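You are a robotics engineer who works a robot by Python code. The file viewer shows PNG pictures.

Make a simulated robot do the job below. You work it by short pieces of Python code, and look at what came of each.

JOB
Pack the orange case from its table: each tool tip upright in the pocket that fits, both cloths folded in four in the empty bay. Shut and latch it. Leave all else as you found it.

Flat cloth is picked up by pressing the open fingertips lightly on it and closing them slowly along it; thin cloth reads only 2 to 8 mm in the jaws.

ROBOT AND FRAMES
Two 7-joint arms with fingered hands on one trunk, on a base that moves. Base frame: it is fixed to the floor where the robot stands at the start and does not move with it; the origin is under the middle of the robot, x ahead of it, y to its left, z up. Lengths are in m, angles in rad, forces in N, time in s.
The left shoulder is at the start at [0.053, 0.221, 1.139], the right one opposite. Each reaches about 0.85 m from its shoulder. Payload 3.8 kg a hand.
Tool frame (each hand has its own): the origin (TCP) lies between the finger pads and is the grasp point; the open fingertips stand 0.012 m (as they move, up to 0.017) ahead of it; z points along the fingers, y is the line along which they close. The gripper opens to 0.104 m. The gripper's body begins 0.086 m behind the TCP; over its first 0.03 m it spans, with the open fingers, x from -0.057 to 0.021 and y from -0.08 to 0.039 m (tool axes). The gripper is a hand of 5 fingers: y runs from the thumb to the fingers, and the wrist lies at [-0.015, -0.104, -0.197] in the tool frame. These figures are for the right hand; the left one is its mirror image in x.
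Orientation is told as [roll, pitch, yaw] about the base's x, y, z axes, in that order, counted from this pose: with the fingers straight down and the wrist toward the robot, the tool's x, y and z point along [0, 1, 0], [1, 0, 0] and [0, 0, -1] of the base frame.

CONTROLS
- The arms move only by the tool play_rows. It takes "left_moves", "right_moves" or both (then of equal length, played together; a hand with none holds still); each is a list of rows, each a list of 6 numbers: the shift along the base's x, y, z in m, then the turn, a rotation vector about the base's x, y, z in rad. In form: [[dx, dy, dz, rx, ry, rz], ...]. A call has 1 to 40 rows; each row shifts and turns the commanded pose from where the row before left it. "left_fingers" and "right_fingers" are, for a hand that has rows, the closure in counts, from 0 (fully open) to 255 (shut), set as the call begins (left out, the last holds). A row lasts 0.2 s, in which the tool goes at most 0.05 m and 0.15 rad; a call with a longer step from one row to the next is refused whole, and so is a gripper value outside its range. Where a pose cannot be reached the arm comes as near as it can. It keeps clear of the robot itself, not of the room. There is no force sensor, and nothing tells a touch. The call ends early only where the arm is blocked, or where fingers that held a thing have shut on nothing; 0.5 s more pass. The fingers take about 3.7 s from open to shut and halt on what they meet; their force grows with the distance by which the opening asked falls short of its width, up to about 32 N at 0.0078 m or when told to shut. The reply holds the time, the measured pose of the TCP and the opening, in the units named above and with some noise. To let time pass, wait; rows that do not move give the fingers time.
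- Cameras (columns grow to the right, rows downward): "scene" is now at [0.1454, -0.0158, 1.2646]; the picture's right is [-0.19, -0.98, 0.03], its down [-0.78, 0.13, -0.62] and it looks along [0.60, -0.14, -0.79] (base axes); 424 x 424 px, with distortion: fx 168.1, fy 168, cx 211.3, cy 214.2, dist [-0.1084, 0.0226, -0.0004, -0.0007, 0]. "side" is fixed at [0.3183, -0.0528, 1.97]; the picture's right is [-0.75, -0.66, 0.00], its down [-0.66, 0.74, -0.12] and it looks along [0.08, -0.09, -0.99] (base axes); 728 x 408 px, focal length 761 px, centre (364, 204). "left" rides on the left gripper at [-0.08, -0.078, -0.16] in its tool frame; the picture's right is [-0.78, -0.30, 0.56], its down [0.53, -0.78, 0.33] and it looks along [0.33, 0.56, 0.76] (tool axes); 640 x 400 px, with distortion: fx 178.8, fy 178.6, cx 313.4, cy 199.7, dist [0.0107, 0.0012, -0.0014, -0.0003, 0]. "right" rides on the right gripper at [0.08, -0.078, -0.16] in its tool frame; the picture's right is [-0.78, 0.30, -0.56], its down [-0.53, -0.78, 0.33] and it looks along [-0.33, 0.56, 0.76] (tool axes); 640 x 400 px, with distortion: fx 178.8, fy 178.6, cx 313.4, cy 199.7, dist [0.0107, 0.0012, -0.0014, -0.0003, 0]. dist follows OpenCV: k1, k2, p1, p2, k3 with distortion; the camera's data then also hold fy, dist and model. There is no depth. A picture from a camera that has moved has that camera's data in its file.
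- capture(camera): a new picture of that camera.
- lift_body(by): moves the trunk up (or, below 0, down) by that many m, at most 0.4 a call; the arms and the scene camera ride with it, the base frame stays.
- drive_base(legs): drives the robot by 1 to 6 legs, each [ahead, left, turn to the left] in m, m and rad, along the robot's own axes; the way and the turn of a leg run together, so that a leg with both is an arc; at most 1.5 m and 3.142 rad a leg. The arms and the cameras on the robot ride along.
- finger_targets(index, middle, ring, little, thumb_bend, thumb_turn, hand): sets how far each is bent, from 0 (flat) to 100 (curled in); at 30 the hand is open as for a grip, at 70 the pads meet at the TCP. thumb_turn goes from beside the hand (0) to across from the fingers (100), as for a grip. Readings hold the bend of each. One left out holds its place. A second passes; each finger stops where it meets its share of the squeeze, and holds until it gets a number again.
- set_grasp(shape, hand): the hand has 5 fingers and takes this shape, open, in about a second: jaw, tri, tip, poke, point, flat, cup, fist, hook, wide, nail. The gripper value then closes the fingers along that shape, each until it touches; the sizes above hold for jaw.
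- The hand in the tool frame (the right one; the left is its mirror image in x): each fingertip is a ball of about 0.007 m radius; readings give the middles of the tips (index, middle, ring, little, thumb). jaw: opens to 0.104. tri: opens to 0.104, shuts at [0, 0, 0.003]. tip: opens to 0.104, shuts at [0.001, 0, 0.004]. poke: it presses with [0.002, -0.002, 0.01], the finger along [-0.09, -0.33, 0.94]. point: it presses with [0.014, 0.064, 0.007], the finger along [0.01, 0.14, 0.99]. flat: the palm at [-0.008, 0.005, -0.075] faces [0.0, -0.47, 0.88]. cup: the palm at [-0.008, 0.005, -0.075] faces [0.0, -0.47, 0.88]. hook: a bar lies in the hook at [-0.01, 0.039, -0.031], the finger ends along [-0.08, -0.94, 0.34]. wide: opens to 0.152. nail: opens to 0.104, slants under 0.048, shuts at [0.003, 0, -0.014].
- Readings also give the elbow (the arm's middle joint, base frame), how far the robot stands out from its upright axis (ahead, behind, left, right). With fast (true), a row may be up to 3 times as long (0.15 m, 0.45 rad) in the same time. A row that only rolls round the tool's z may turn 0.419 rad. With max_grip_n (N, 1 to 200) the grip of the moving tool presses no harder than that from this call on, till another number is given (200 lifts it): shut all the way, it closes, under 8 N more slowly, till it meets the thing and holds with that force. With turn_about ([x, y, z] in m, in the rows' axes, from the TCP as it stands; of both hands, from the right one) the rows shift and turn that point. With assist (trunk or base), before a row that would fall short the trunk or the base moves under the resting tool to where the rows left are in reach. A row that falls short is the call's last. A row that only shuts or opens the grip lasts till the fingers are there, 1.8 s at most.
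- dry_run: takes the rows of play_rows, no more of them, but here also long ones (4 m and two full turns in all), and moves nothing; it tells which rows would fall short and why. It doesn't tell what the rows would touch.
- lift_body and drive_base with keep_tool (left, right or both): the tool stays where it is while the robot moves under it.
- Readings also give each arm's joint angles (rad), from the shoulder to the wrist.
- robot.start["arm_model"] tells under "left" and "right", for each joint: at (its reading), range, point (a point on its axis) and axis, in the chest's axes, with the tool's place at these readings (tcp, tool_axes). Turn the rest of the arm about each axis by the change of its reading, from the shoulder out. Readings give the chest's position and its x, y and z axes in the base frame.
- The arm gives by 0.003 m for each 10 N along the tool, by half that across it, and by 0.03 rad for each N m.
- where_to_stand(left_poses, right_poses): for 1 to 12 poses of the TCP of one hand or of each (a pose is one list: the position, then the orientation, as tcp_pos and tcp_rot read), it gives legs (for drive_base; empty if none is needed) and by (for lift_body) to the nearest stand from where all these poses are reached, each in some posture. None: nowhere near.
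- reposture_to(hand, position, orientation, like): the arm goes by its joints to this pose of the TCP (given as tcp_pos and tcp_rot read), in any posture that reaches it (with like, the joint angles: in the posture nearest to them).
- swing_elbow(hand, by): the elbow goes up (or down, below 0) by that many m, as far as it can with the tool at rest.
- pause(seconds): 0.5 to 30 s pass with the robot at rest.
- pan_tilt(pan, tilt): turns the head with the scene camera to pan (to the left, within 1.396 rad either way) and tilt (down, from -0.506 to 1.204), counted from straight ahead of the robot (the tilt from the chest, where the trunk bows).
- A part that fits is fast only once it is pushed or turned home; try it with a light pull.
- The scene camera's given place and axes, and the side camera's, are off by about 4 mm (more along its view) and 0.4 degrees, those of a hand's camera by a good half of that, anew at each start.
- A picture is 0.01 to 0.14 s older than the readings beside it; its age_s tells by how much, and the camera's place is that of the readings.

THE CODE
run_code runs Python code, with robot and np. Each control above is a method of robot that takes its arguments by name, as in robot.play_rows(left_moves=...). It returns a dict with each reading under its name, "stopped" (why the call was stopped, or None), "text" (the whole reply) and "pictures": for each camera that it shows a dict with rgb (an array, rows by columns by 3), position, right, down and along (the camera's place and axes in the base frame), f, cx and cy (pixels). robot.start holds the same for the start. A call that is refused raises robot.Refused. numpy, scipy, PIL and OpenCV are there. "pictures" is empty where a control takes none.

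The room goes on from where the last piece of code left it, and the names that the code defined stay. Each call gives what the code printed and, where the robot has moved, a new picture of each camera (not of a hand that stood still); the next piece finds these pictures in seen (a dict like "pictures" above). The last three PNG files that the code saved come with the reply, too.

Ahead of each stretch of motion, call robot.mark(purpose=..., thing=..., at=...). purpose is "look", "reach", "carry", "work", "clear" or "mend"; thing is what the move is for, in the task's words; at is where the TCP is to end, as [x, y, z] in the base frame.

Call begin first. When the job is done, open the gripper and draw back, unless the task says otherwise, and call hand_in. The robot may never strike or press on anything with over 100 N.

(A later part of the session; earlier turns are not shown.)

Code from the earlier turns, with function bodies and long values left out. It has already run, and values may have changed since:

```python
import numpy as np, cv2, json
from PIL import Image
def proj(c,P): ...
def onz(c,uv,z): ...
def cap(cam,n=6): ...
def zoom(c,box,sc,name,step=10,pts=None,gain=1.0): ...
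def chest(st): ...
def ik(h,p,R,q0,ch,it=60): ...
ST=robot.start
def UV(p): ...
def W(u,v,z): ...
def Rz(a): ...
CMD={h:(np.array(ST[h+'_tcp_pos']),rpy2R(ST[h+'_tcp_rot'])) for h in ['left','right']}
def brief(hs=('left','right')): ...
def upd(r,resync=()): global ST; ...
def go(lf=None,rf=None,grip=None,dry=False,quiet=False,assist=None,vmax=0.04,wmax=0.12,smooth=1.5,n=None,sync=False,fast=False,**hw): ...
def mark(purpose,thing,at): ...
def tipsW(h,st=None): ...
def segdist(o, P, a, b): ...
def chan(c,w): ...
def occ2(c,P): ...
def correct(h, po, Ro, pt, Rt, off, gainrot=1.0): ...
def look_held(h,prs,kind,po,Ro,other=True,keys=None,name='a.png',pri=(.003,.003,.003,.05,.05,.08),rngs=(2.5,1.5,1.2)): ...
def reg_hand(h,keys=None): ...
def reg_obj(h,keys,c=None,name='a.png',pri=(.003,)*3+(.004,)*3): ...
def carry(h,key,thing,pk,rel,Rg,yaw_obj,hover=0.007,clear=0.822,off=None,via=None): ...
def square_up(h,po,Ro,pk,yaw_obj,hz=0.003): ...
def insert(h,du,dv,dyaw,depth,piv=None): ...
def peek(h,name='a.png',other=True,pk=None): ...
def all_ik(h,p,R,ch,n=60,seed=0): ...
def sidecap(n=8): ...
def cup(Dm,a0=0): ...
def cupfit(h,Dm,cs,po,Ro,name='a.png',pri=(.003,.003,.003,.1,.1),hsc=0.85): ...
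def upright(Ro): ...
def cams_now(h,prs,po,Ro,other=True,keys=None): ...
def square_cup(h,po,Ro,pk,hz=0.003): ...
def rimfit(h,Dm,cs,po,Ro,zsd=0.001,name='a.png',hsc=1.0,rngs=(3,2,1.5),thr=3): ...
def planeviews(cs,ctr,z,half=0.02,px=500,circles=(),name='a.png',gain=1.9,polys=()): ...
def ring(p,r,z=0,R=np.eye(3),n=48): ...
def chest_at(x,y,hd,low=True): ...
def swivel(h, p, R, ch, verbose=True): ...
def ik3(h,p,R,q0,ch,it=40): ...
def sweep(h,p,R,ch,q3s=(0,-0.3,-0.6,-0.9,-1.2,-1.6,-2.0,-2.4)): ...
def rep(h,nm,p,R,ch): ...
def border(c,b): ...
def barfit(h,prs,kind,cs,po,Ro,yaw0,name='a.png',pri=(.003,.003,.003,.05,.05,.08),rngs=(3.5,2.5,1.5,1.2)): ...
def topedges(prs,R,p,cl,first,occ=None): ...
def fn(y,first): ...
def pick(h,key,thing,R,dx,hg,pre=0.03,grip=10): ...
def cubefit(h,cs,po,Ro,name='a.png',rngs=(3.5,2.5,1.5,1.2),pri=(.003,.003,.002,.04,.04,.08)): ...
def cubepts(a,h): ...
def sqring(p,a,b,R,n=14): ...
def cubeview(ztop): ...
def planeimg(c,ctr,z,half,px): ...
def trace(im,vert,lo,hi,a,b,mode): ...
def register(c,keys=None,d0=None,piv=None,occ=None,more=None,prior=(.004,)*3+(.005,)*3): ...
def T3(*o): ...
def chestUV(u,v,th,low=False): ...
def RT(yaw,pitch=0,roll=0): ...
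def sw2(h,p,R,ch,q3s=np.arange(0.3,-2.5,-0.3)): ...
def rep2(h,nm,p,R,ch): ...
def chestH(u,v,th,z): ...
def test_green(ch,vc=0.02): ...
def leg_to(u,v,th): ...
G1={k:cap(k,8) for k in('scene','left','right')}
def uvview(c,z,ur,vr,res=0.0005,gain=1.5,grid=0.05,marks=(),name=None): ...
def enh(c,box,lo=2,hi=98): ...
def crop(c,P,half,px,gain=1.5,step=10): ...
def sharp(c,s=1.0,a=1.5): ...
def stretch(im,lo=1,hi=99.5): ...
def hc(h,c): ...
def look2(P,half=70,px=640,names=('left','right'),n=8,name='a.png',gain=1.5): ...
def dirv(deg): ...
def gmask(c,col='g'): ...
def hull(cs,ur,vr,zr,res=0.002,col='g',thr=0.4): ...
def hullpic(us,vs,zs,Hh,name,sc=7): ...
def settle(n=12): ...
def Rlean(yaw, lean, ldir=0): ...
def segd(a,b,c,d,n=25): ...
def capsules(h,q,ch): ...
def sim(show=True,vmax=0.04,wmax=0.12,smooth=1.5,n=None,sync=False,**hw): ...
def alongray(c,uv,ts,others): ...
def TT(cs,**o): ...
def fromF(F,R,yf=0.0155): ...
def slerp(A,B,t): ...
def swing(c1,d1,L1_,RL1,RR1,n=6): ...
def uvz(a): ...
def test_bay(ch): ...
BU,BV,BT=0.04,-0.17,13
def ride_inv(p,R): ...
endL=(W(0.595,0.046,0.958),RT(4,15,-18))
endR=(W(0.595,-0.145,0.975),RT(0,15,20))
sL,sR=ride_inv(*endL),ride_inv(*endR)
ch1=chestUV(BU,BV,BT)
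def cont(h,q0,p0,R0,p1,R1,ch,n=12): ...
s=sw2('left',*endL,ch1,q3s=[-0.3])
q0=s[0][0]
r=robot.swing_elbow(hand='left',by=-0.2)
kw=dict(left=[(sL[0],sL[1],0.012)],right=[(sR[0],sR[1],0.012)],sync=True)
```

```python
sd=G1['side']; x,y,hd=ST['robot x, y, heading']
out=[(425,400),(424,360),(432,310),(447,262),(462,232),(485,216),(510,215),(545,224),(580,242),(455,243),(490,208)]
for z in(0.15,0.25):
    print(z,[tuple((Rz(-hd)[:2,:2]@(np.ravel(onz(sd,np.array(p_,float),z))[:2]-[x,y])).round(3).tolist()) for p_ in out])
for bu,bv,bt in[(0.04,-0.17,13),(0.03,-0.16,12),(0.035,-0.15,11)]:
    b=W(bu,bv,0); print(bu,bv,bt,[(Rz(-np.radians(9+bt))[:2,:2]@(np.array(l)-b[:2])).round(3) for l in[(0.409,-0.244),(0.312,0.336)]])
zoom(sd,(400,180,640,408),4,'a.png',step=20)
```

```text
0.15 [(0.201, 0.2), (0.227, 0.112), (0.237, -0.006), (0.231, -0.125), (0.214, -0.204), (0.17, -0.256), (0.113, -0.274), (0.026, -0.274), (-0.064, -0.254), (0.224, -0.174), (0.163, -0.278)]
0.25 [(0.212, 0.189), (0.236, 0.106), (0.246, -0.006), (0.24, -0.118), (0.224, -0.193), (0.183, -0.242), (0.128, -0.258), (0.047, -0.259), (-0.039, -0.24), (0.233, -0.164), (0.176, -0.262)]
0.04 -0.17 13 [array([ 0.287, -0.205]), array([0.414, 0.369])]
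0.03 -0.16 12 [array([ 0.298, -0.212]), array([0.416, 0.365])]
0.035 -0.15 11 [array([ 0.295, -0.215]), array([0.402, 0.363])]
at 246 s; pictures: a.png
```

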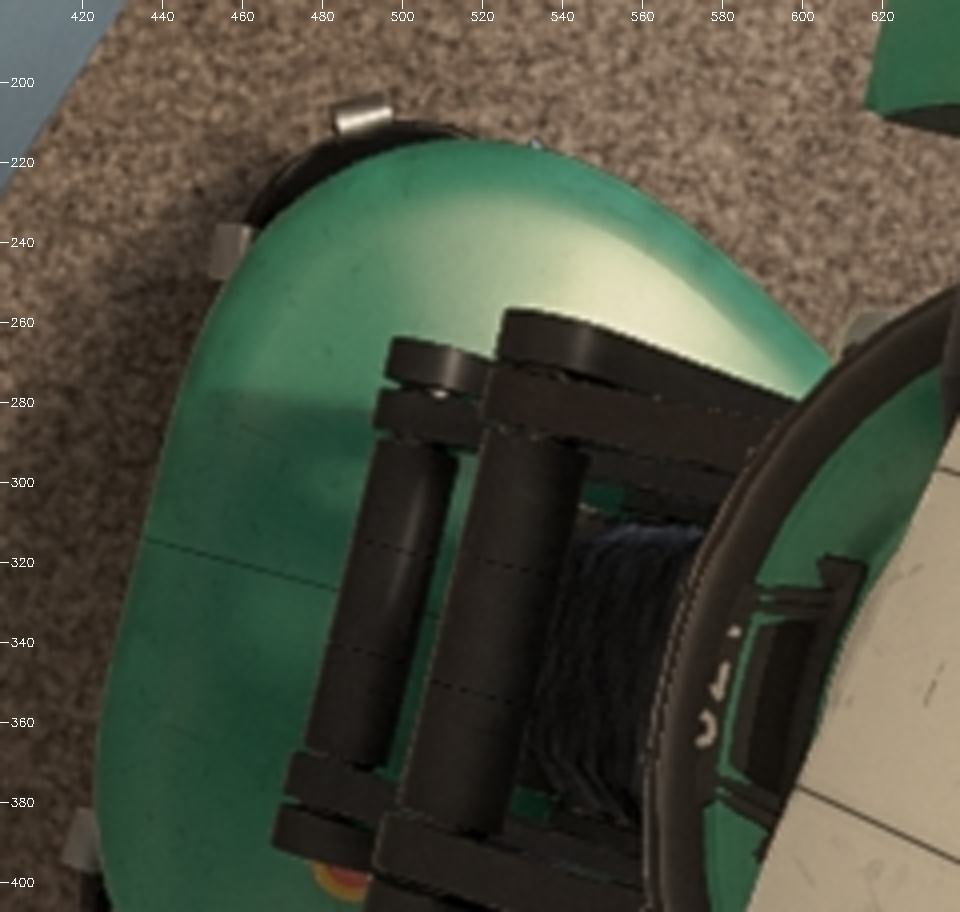

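```python
mark('carry','green cloth',endL[0])
RL_,RR_=CMD['left'][1],CMD['right'][1]
r=robot.drive_base(legs=[leg_to(BU,BV,BT)]); upd(r,resync=['left','right']); brief()
print(UV(np.r_[ST['robot x, y, heading'][:2],0]),np.degrees(ST['robot x, y, heading'][2])-9)
print(np.array(ST['left_fingertips'])[[0,1,4]],np.array(ST['right_fingertips'])[[0,1,4]])
L1=look2(W(0.56,-0.05,0.85),110,names=('left','right','scene','side'),name='b.png',n=3,px=620)
```

```text
left tcp [0.579  0.1396 0.9597] uv [0.5937 0.0473] rpy [-17.9 -15.   12.9] err mm [0. 0. 0.] gap 0.0 elb [0.149  0.2361 0.9303] v=0.210 q [0.733, 0.452, -0.414, 1.93, 0.599, -1.272, 0.538]
right tcp [ 0.609  -0.0483  0.9763] uv [ 0.5939 -0.143 ] rpy [ 20.2 -15.4   8.6] err mm [0. 0. 0.] gap 0.0 elb [ 0.4289 -0.4459  0.9829] v=-0.508 q [0.895, 0.723, -0.749, 2.194, 0.38, -1.436, 1.281]
t 247.9 chest [0.0798, -0.1569, 1.1447] base [0.0673, -0.1591, 0.385] stopped: None
[ 0.0416 -0.1677] 13.058875112536693
[[-0.0102  0.0023  0.0036]
 [ 0.0091  0.0041  0.0048]
 [ 0.0012 -0.0106  0.0045]] [[ 0.0097  0.0021  0.0045]
 [-0.0085  0.0041  0.0058]
 [-0.0013 -0.0093  0.0037]]
at 249 s; pictures: scene, right, left, side, b.png
```

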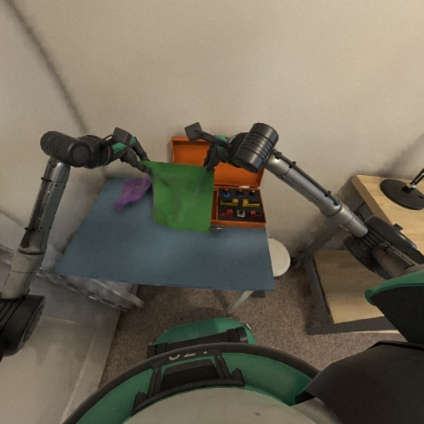

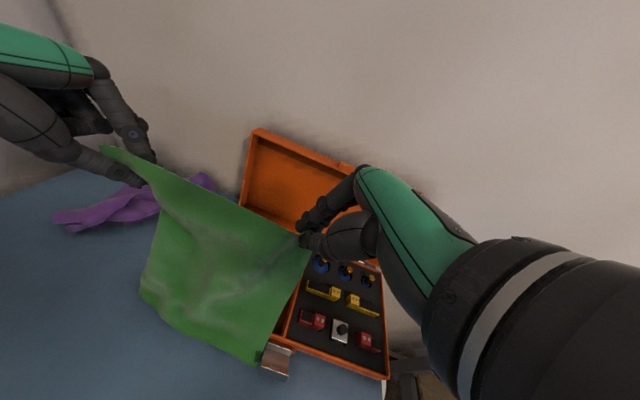

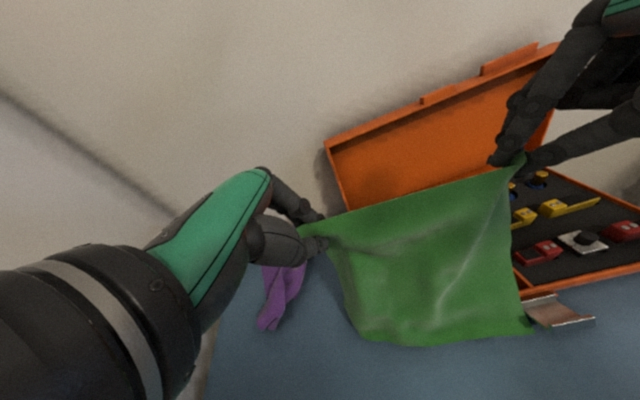

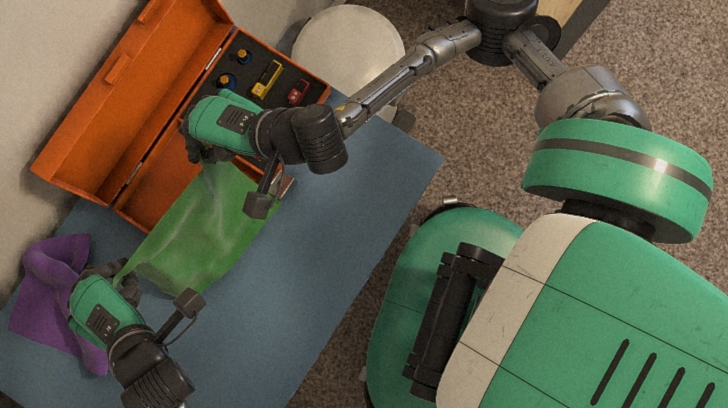

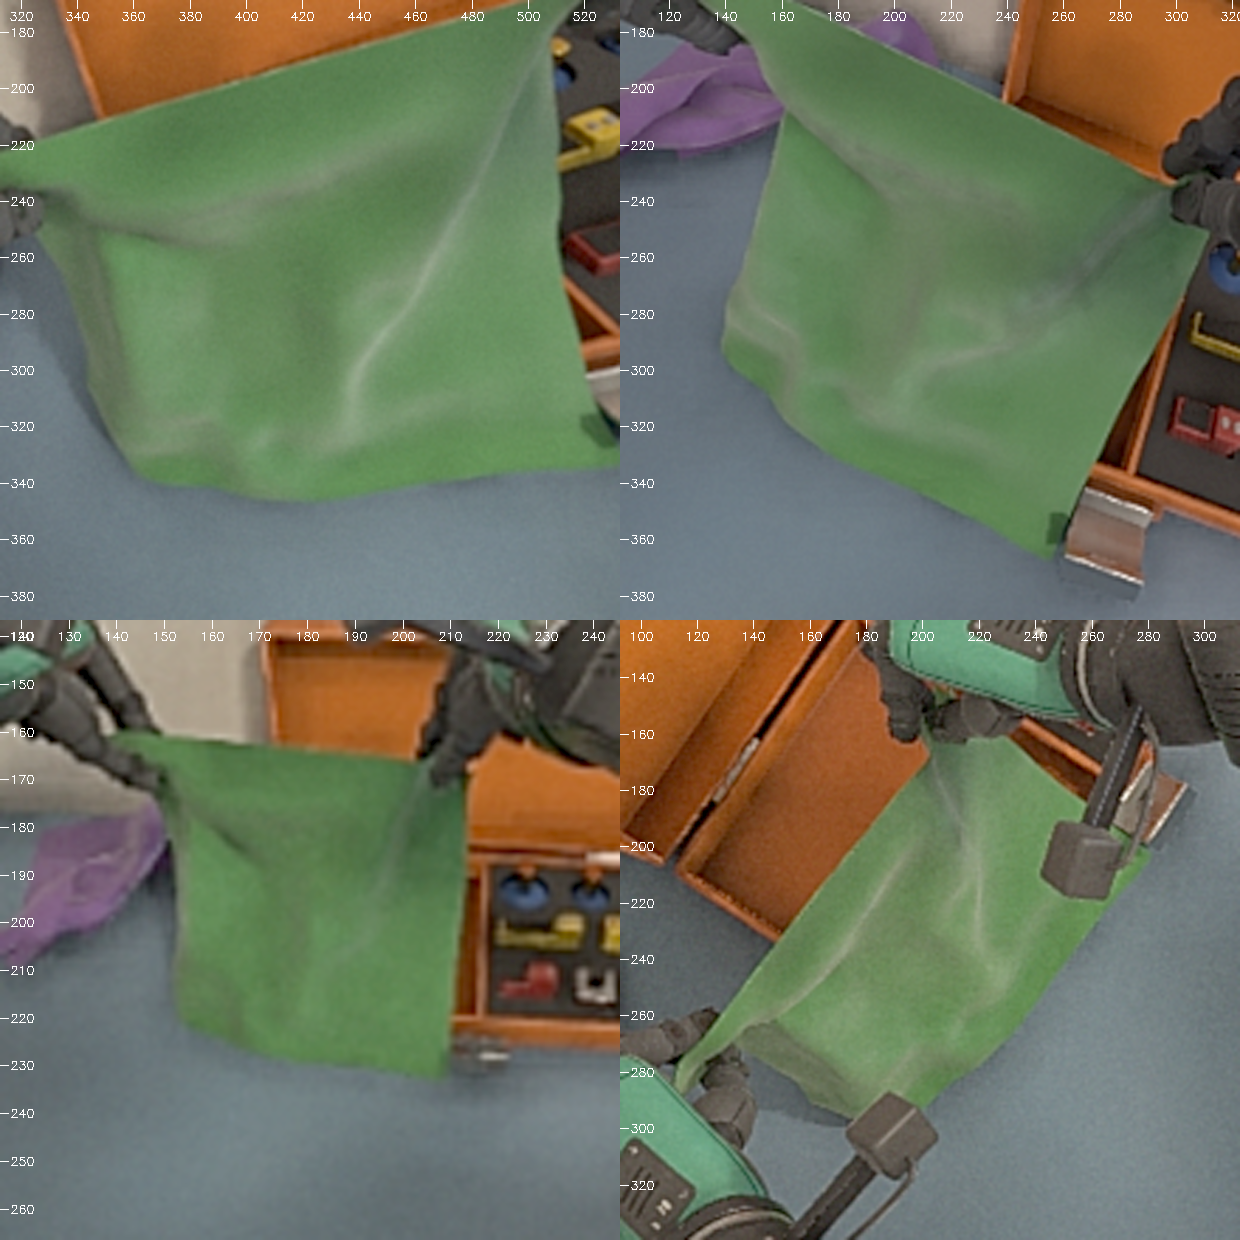

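```python
RAW={k:cap(k,8) for k in('left','right','scene')}; RAW['side']=sidecap(8)
ims=[uvview(RAW[k],0.765,(0.46,0.62),(-0.19,0.13),0.0005) for k in('left','right','scene','side')]
Image.fromarray(np.vstack([np.hstack(ims[:2]),np.hstack(ims[2:])])).save('a.png')
a=zoom(sharp(RAW['left']),(315,225,415,355),8,'b.png',gain=1.3); Image.fromarray(stretch(a)).save('b.png')
a=zoom(sharp(RAW['right']),(125,220,215,350),8,'c.png',gain=1.3); Image.fromarray(stretch(a)).save('c.png')
```

```text
at 249 s; pictures: a.png, b.png, c.png
```

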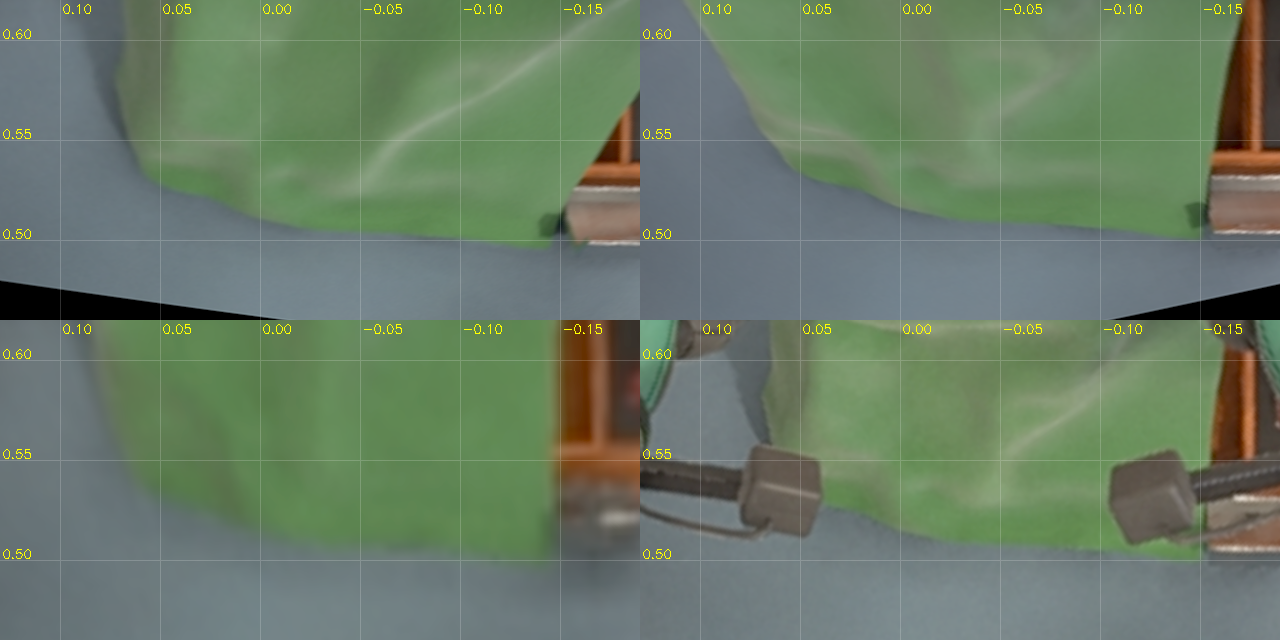

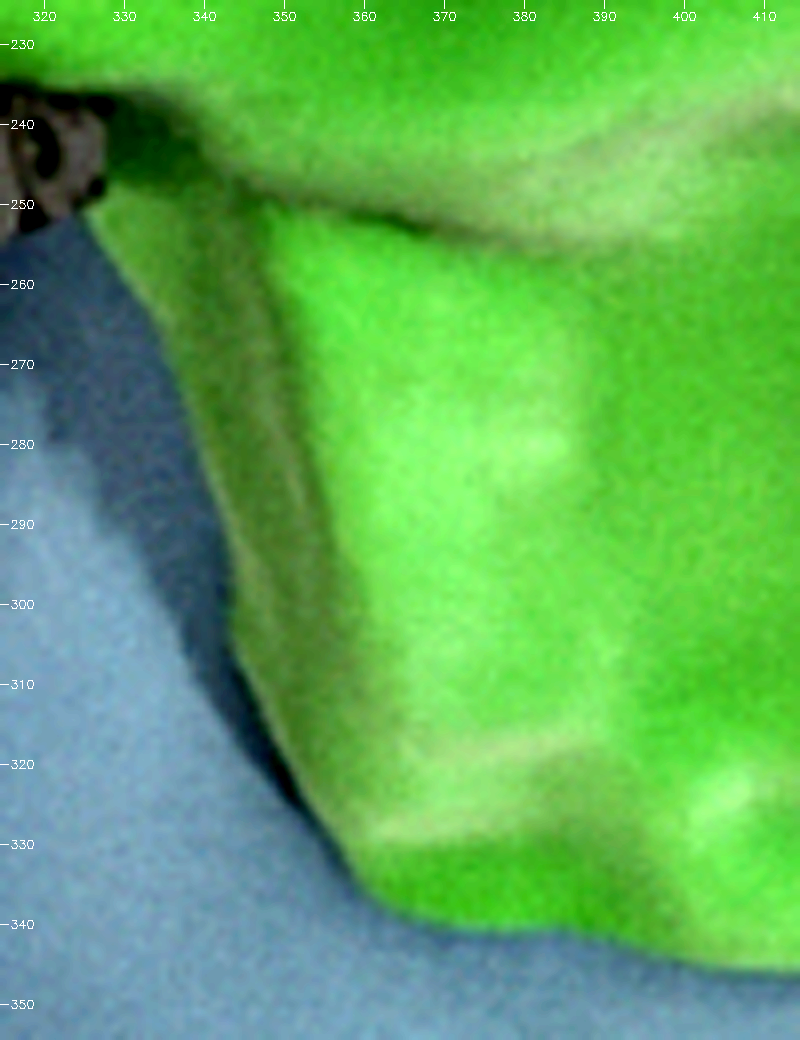

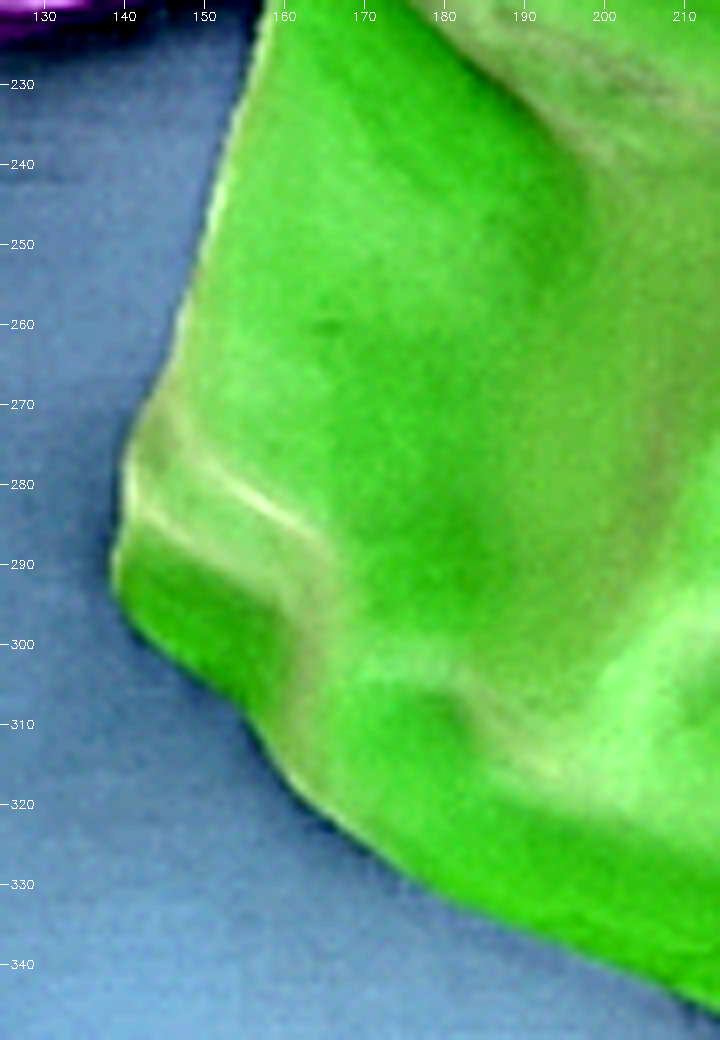

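```python
def both(ul,vl,zl,ur,vr,zr,pl=None,pr=None,sp=0.012,**k):
    return dict(left=[(W(ul,vl,zl),pl,sp)],right=[(W(ur,vr,zr),pr,sp)],sync=True,**k)
kw=both(0.632,0.038,0.952,0.640,-0.152,0.972,RT(4,22,-18),RT(0,22,20))
o=sim(**kw)
mark('carry','green cloth',W(0.632,0.038,0.952))
go(**kw)
def baypics(n=4,z=0.775,ur=(0.49,0.73),vr=(-0.21,0.12),res=0.00055,name='a.png'):
    R_={k:cap(k,n) for k in('left','right','scene')}; R_['side']=sidecap(n)
    ims=[uvview(R_[k],z,ur,vr,res) for k in('left','right','scene','side')]
    Image.fromarray(np.vstack([np.hstack(ims[:2]),np.hstack(ims[2:])])).save(name); return R_
RAW=baypics()
```

```text
left N 6 err 0.0000 q [ 0.73  0.4  -0.45  1.83  0.51 -1.08  0.5 ] elbow [0.19 0.19] 0.92 wrist [0.46 0.1 ] 1.08
right N 6 err 0.0000 q [ 0.88  0.75 -0.76  2.09  0.29 -1.26  1.24] elbow [ 0.35 -0.51] 0.98 wrist [ 0.48 -0.23] 1.1
arm-arm (0.078, 5, 'cam', 'cam') left max v 0.286 lowest over table (0.964, 5, 'left', 'fore')
left tcp [0.6201 0.1372 0.9509] uv [0.6339 0.0385] rpy [-18.  -22.   12.9] err mm [ 1.8  0.8 -1.1] gap 0.0 elb [0.1569 0.2221 0.9239] v=0.195 q [0.731, 0.396, -0.452, 1.833, 0.506, -1.082, 0.499]
right tcp [ 0.6574 -0.0497  0.9713] uv [ 0.6415 -0.1519] rpy [ 19.9 -22.    8.9] err mm [ 1.5  0.3 -0.7] gap 0.0 elb [ 0.426  -0.4519  0.9819] v=-0.513 q [0.876, 0.742, -0.752, 2.093, 0.283, -1.262, 1.239]
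t 250.2 chest [0.0815, -0.156, 1.1447] base [0.0673, -0.1591, 0.385] stopped: None
at 250 s; pictures: scene, right, left, side, a.png
```

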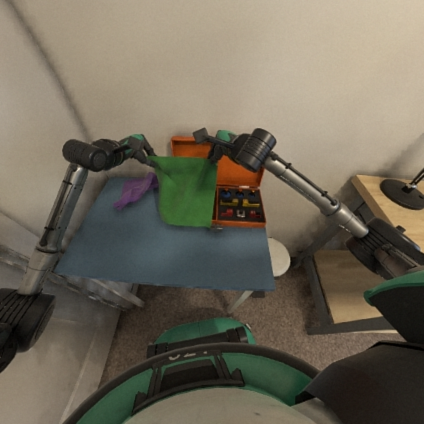

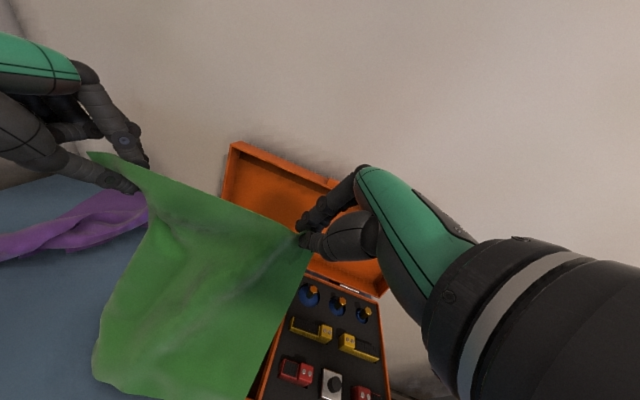

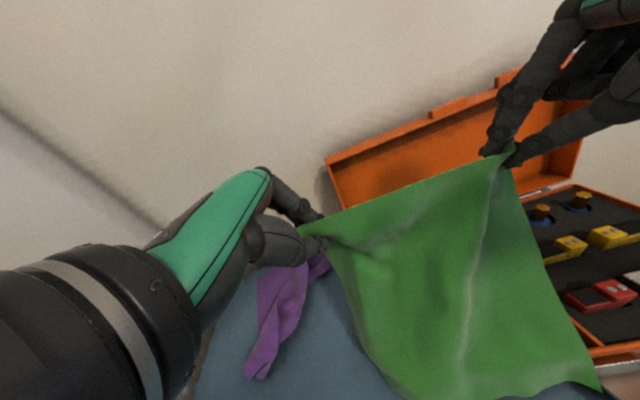

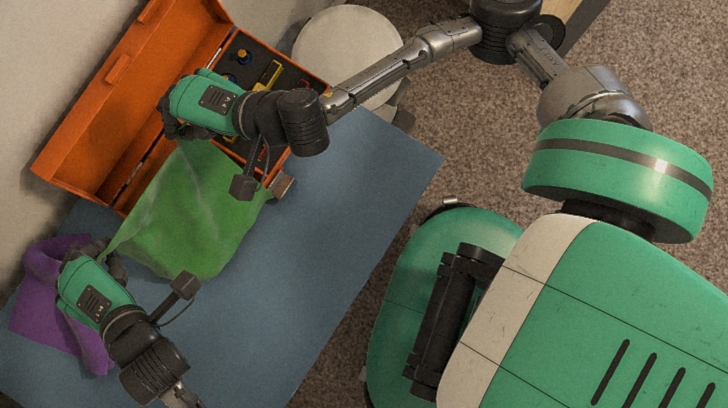

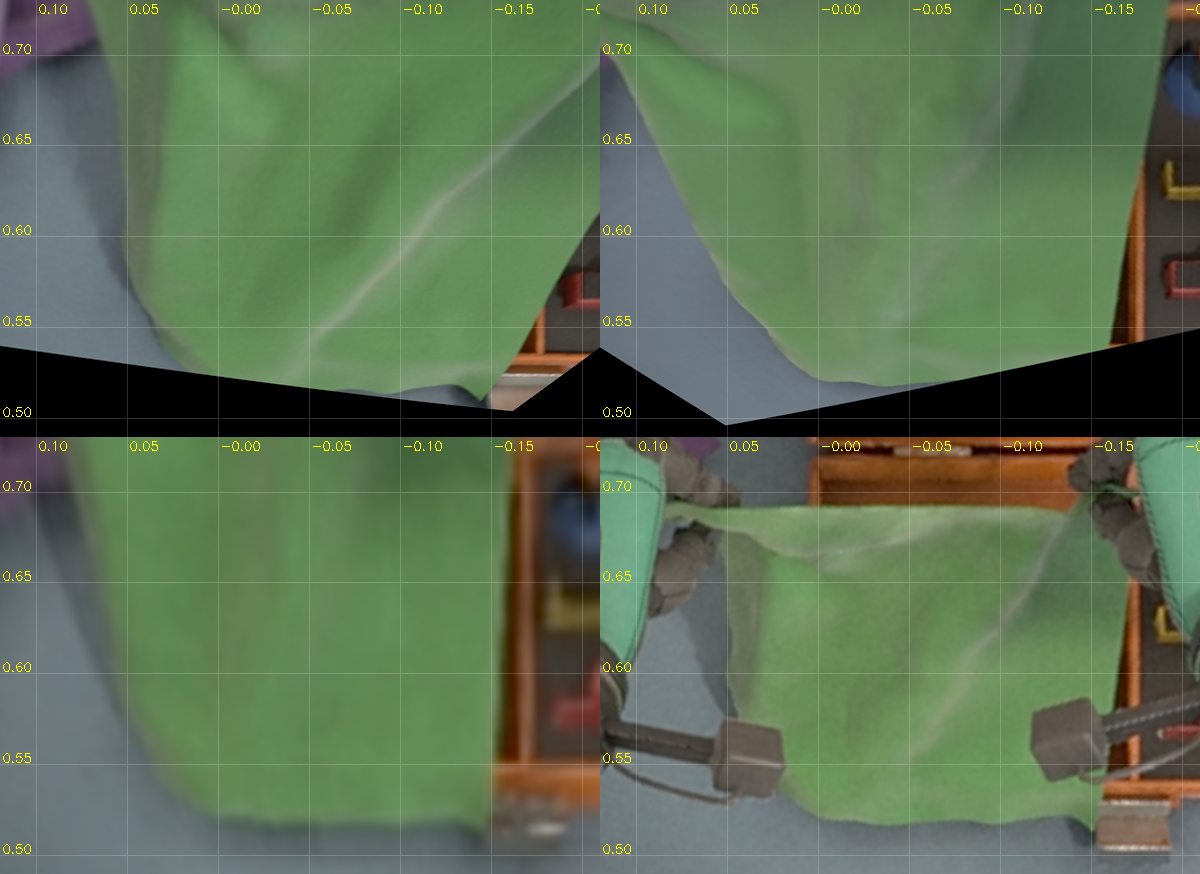

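```python
kw=both(0.646,0.036,0.957,0.656,-0.154,0.982,sp=0.006)
go(**kw)
RAW=baypics(z=0.785)
zoom(sharp(RAW['scene']),(140,145,235,245),9,'b.png',gain=1.3)
```

```text
left tcp [0.6339 0.1376 0.956 ] uv [0.6476 0.0367] rpy [-18.  -22.   12.9] err mm [ 1.5  1.  -1. ] gap 0.0 elb [0.1701 0.2189 0.9299] v=0.190 q [0.775, 0.37, -0.463, 1.777, 0.508, -1.079, 0.489]
right tcp [ 0.6735 -0.0483  0.981 ] uv [ 0.6577 -0.1531] rpy [ 20.  -22.    8.9] err mm [ 1.5  1.2 -1. ] gap 0.0 elb [ 0.4307 -0.4459  0.986 ] v=-0.508 q [0.913, 0.724, -0.74, 2.04, 0.318, -1.248, 1.204]
t 251.9 chest [0.0816, -0.156, 1.1447] base [0.0673, -0.1591, 0.385] stopped: None
at 253 s; pictures: scene, right, left, side, a.png, b.png
```

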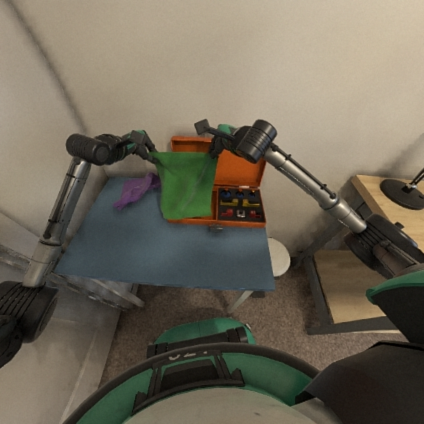

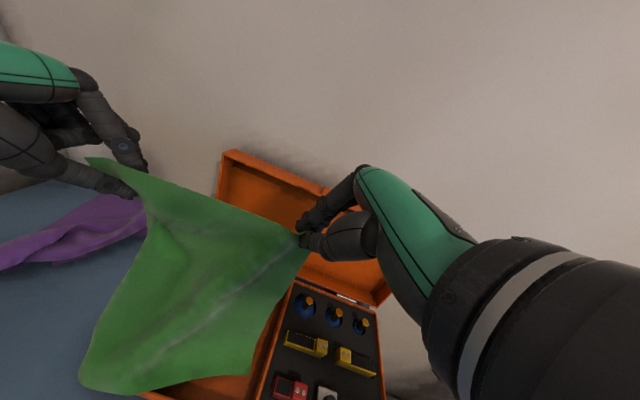

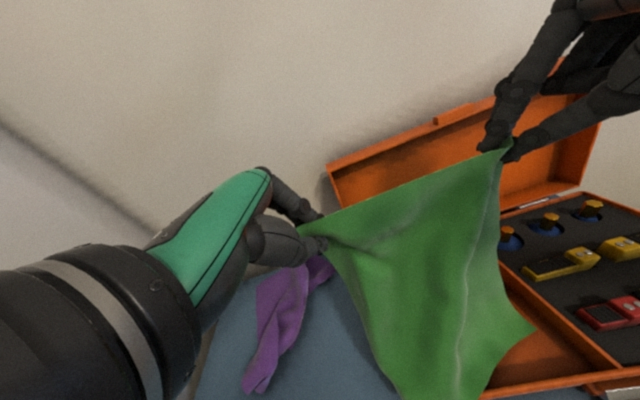

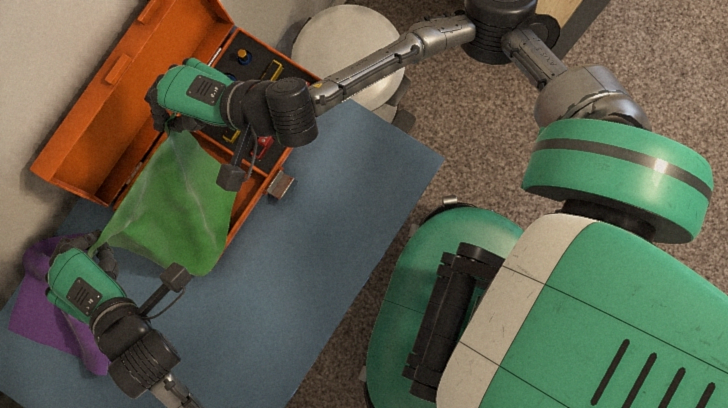

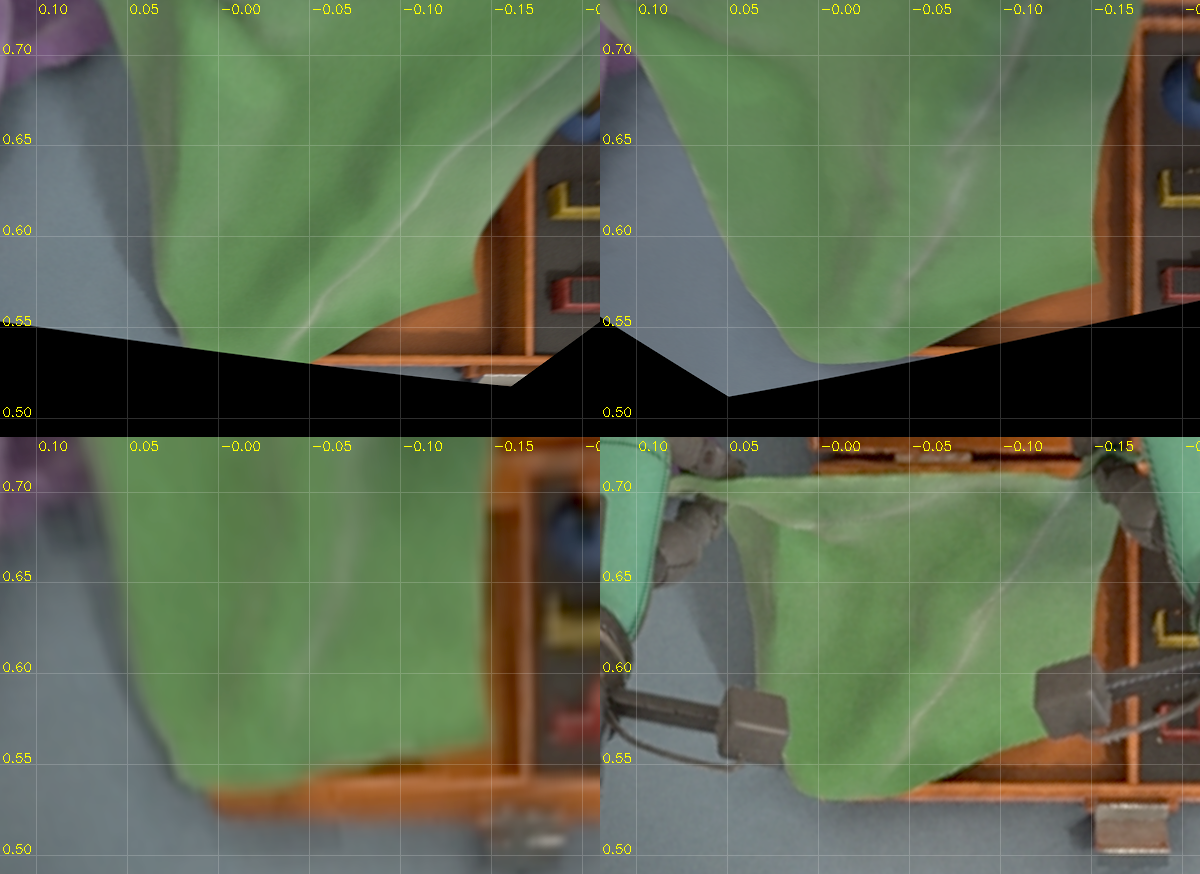

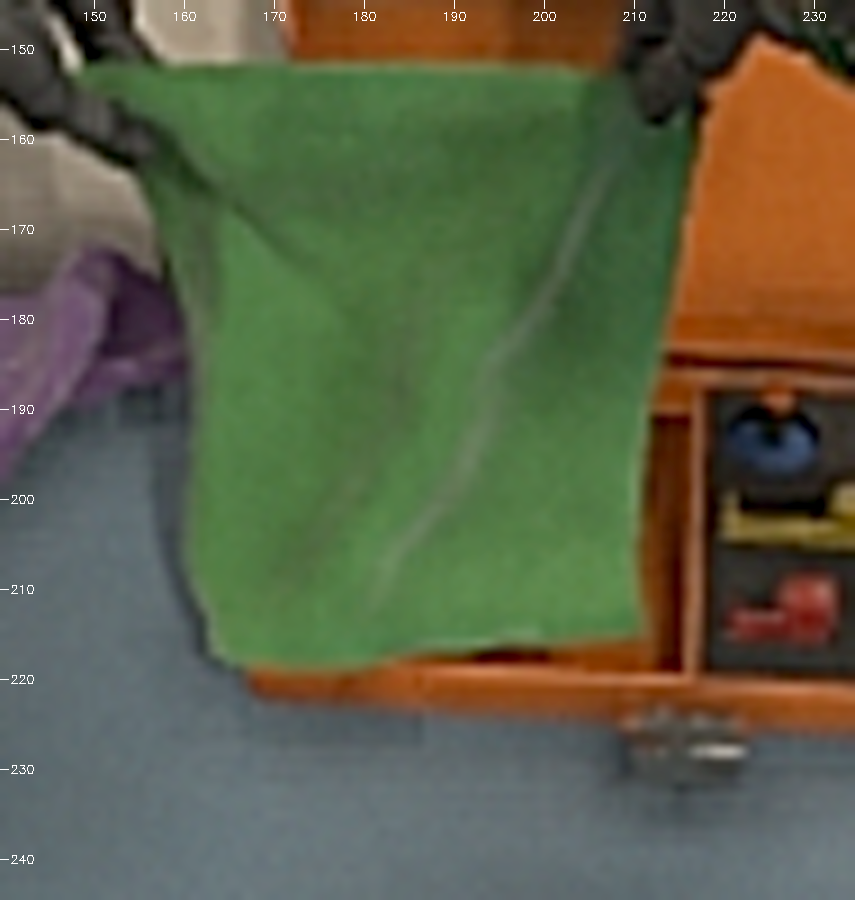

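```python
kw=both(0.668,0.030,0.953,0.660,-0.160,0.966,sp=0.006)
go(**kw)
RAW=baypics(z=0.78)
zoom(sharp(RAW['scene']),(140,145,235,245),9,'b.png',gain=1.3)
```

```text
left tcp [0.6565 0.1349 0.9521] uv [0.6695 0.0305] rpy [-18.  -22.   12.9] err mm [ 1.4  0.8 -0.9] gap 0.0 elb [0.1872 0.2109 0.9357] v=0.179 q [0.826, 0.325, -0.485, 1.676, 0.494, -1.045, 0.471]
right tcp [ 0.6778 -0.0537  0.9653] uv [ 0.6611 -0.1591] rpy [ 19.9 -22.    8.9] err mm [ 0.9  1.1 -0.7] gap 0.0 elb [ 0.4259 -0.4521  0.982 ] v=-0.513 q [0.876, 0.742, -0.738, 2.03, 0.3, -1.203, 1.21]
t 254.4 chest [0.0816, -0.156, 1.1447] base [0.0673, -0.1591, 0.385] stopped: None
at 254 s; pictures: scene, right, left, side, a.png, b.png
```

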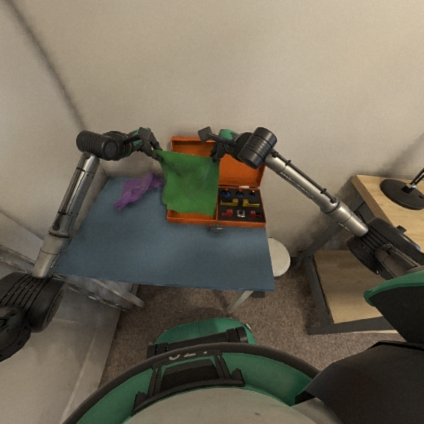

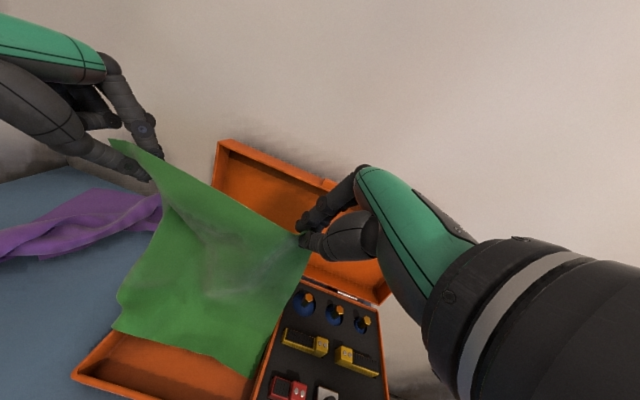

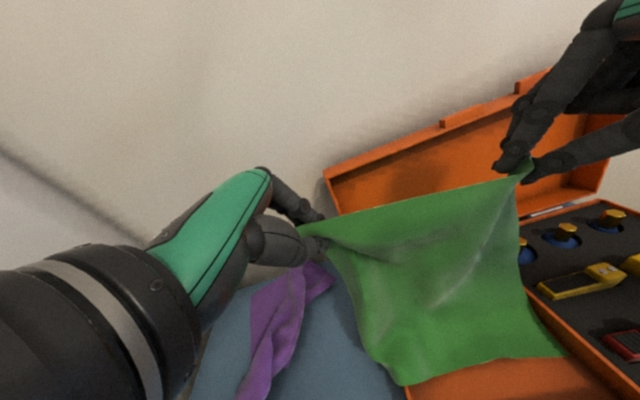

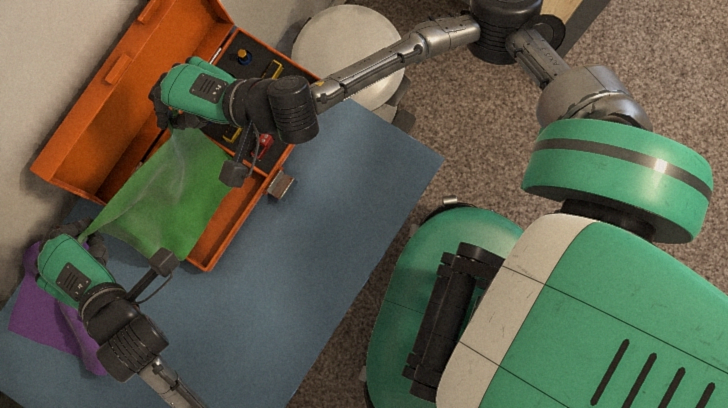

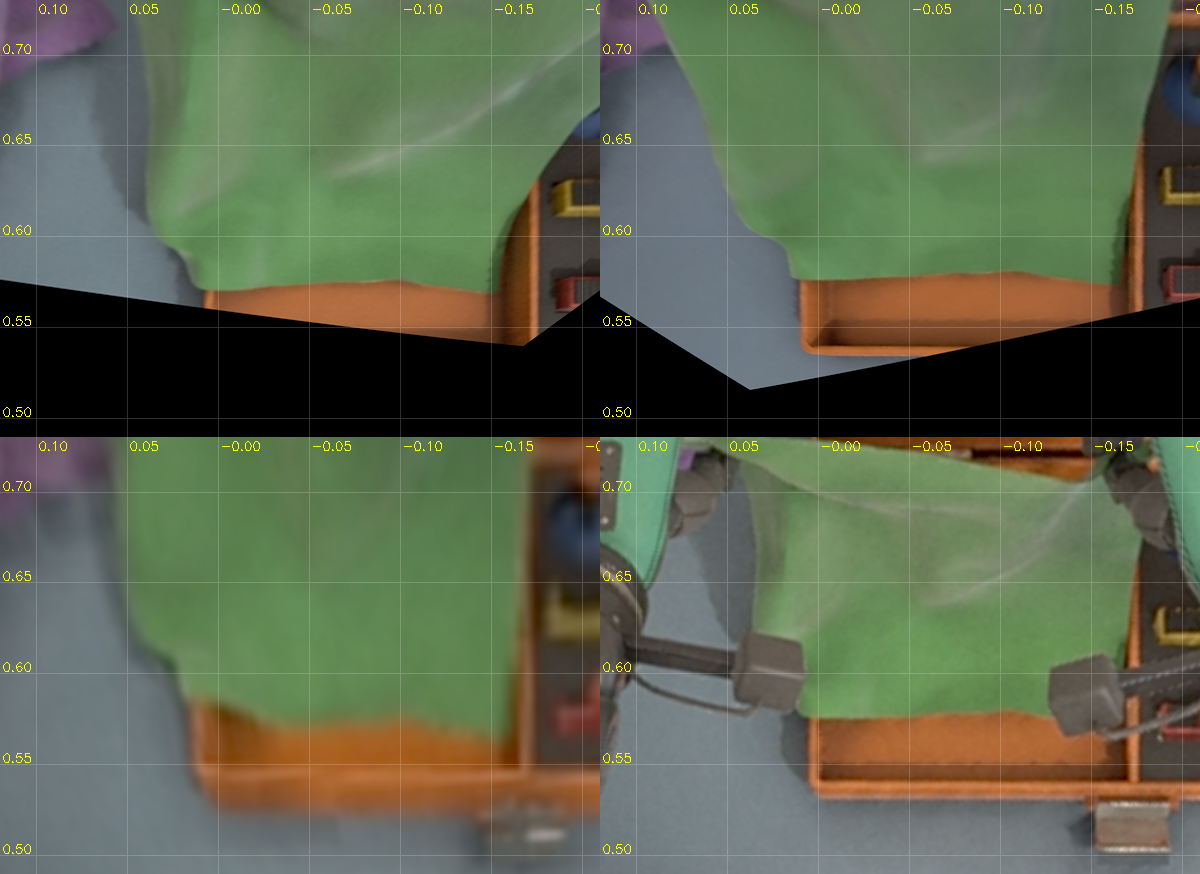

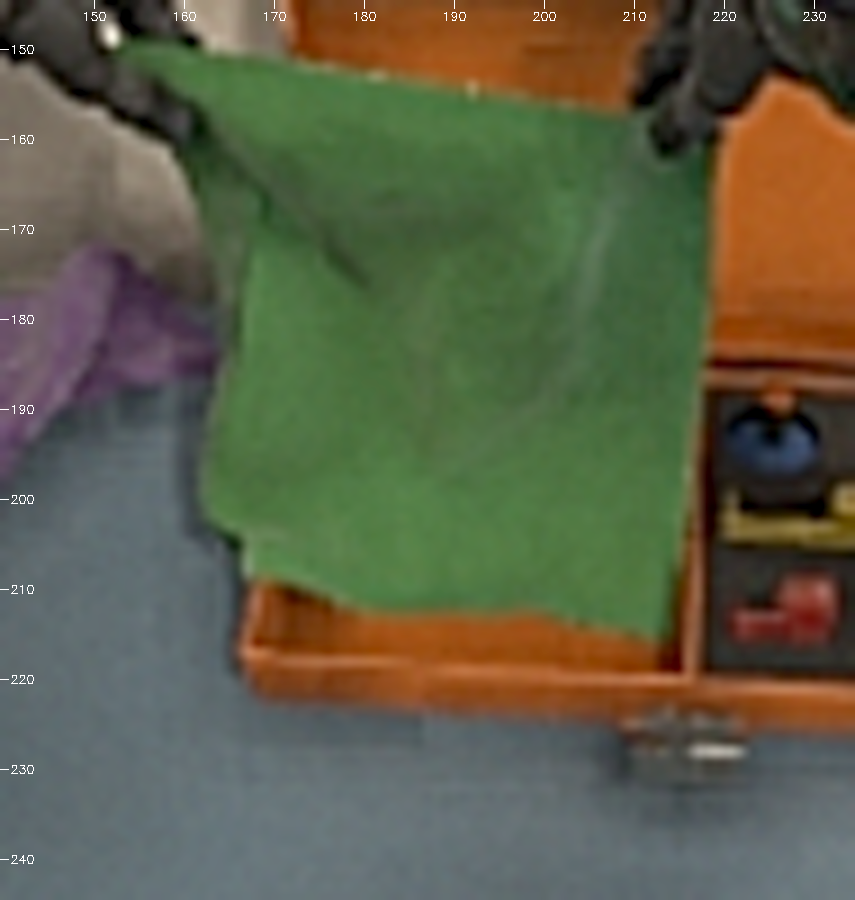

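```python
RAW={k:cap(k,10) for k in('left','right','scene')}; RAW['side']=sidecap(8)
tl=tipsW('left')[[0,1,4]]; tr=tipsW('right')[[0,1,4]]
a=zoom(sharp(RAW['right']),(90,120,210,240),6,'a.png',gain=1.5,pts=proj(RAW['right'],tl))
b=zoom(sharp(RAW['left']),(465,135,565,235),7.2,'b.png',gain=1.5,pts=proj(RAW['left'],tr))
Image.fromarray(np.hstack([a,b])).save('a.png')
a=zoom(sharp(RAW['left']),(280,195,370,285),8,'b.png',gain=1.5,pts=proj(RAW['left'],tl))
b=zoom(sharp(RAW['right']),(255,195,345,285),8,'b.png',gain=1.5,pts=proj(RAW['right'],tr))
Image.fromarray(np.hstack([a,b])).save('b.png')
a=zoom(sharp(RAW['side']),(60,205,140,285),9,'c.png',gain=1.5,pts=proj(RAW['side'],tl))
b=zoom(sharp(RAW['side']),(140,95,220,175),9,'c.png',gain=1.5,pts=proj(RAW['side'],tr))
Image.fromarray(np.hstack([a,b])).save('c.png')
print(np.linalg.norm(tl.mean(0)-tr.mean(0)))
```

```text
0.18740416775518964
at 254 s; pictures: a.png, b.png, c.png
```

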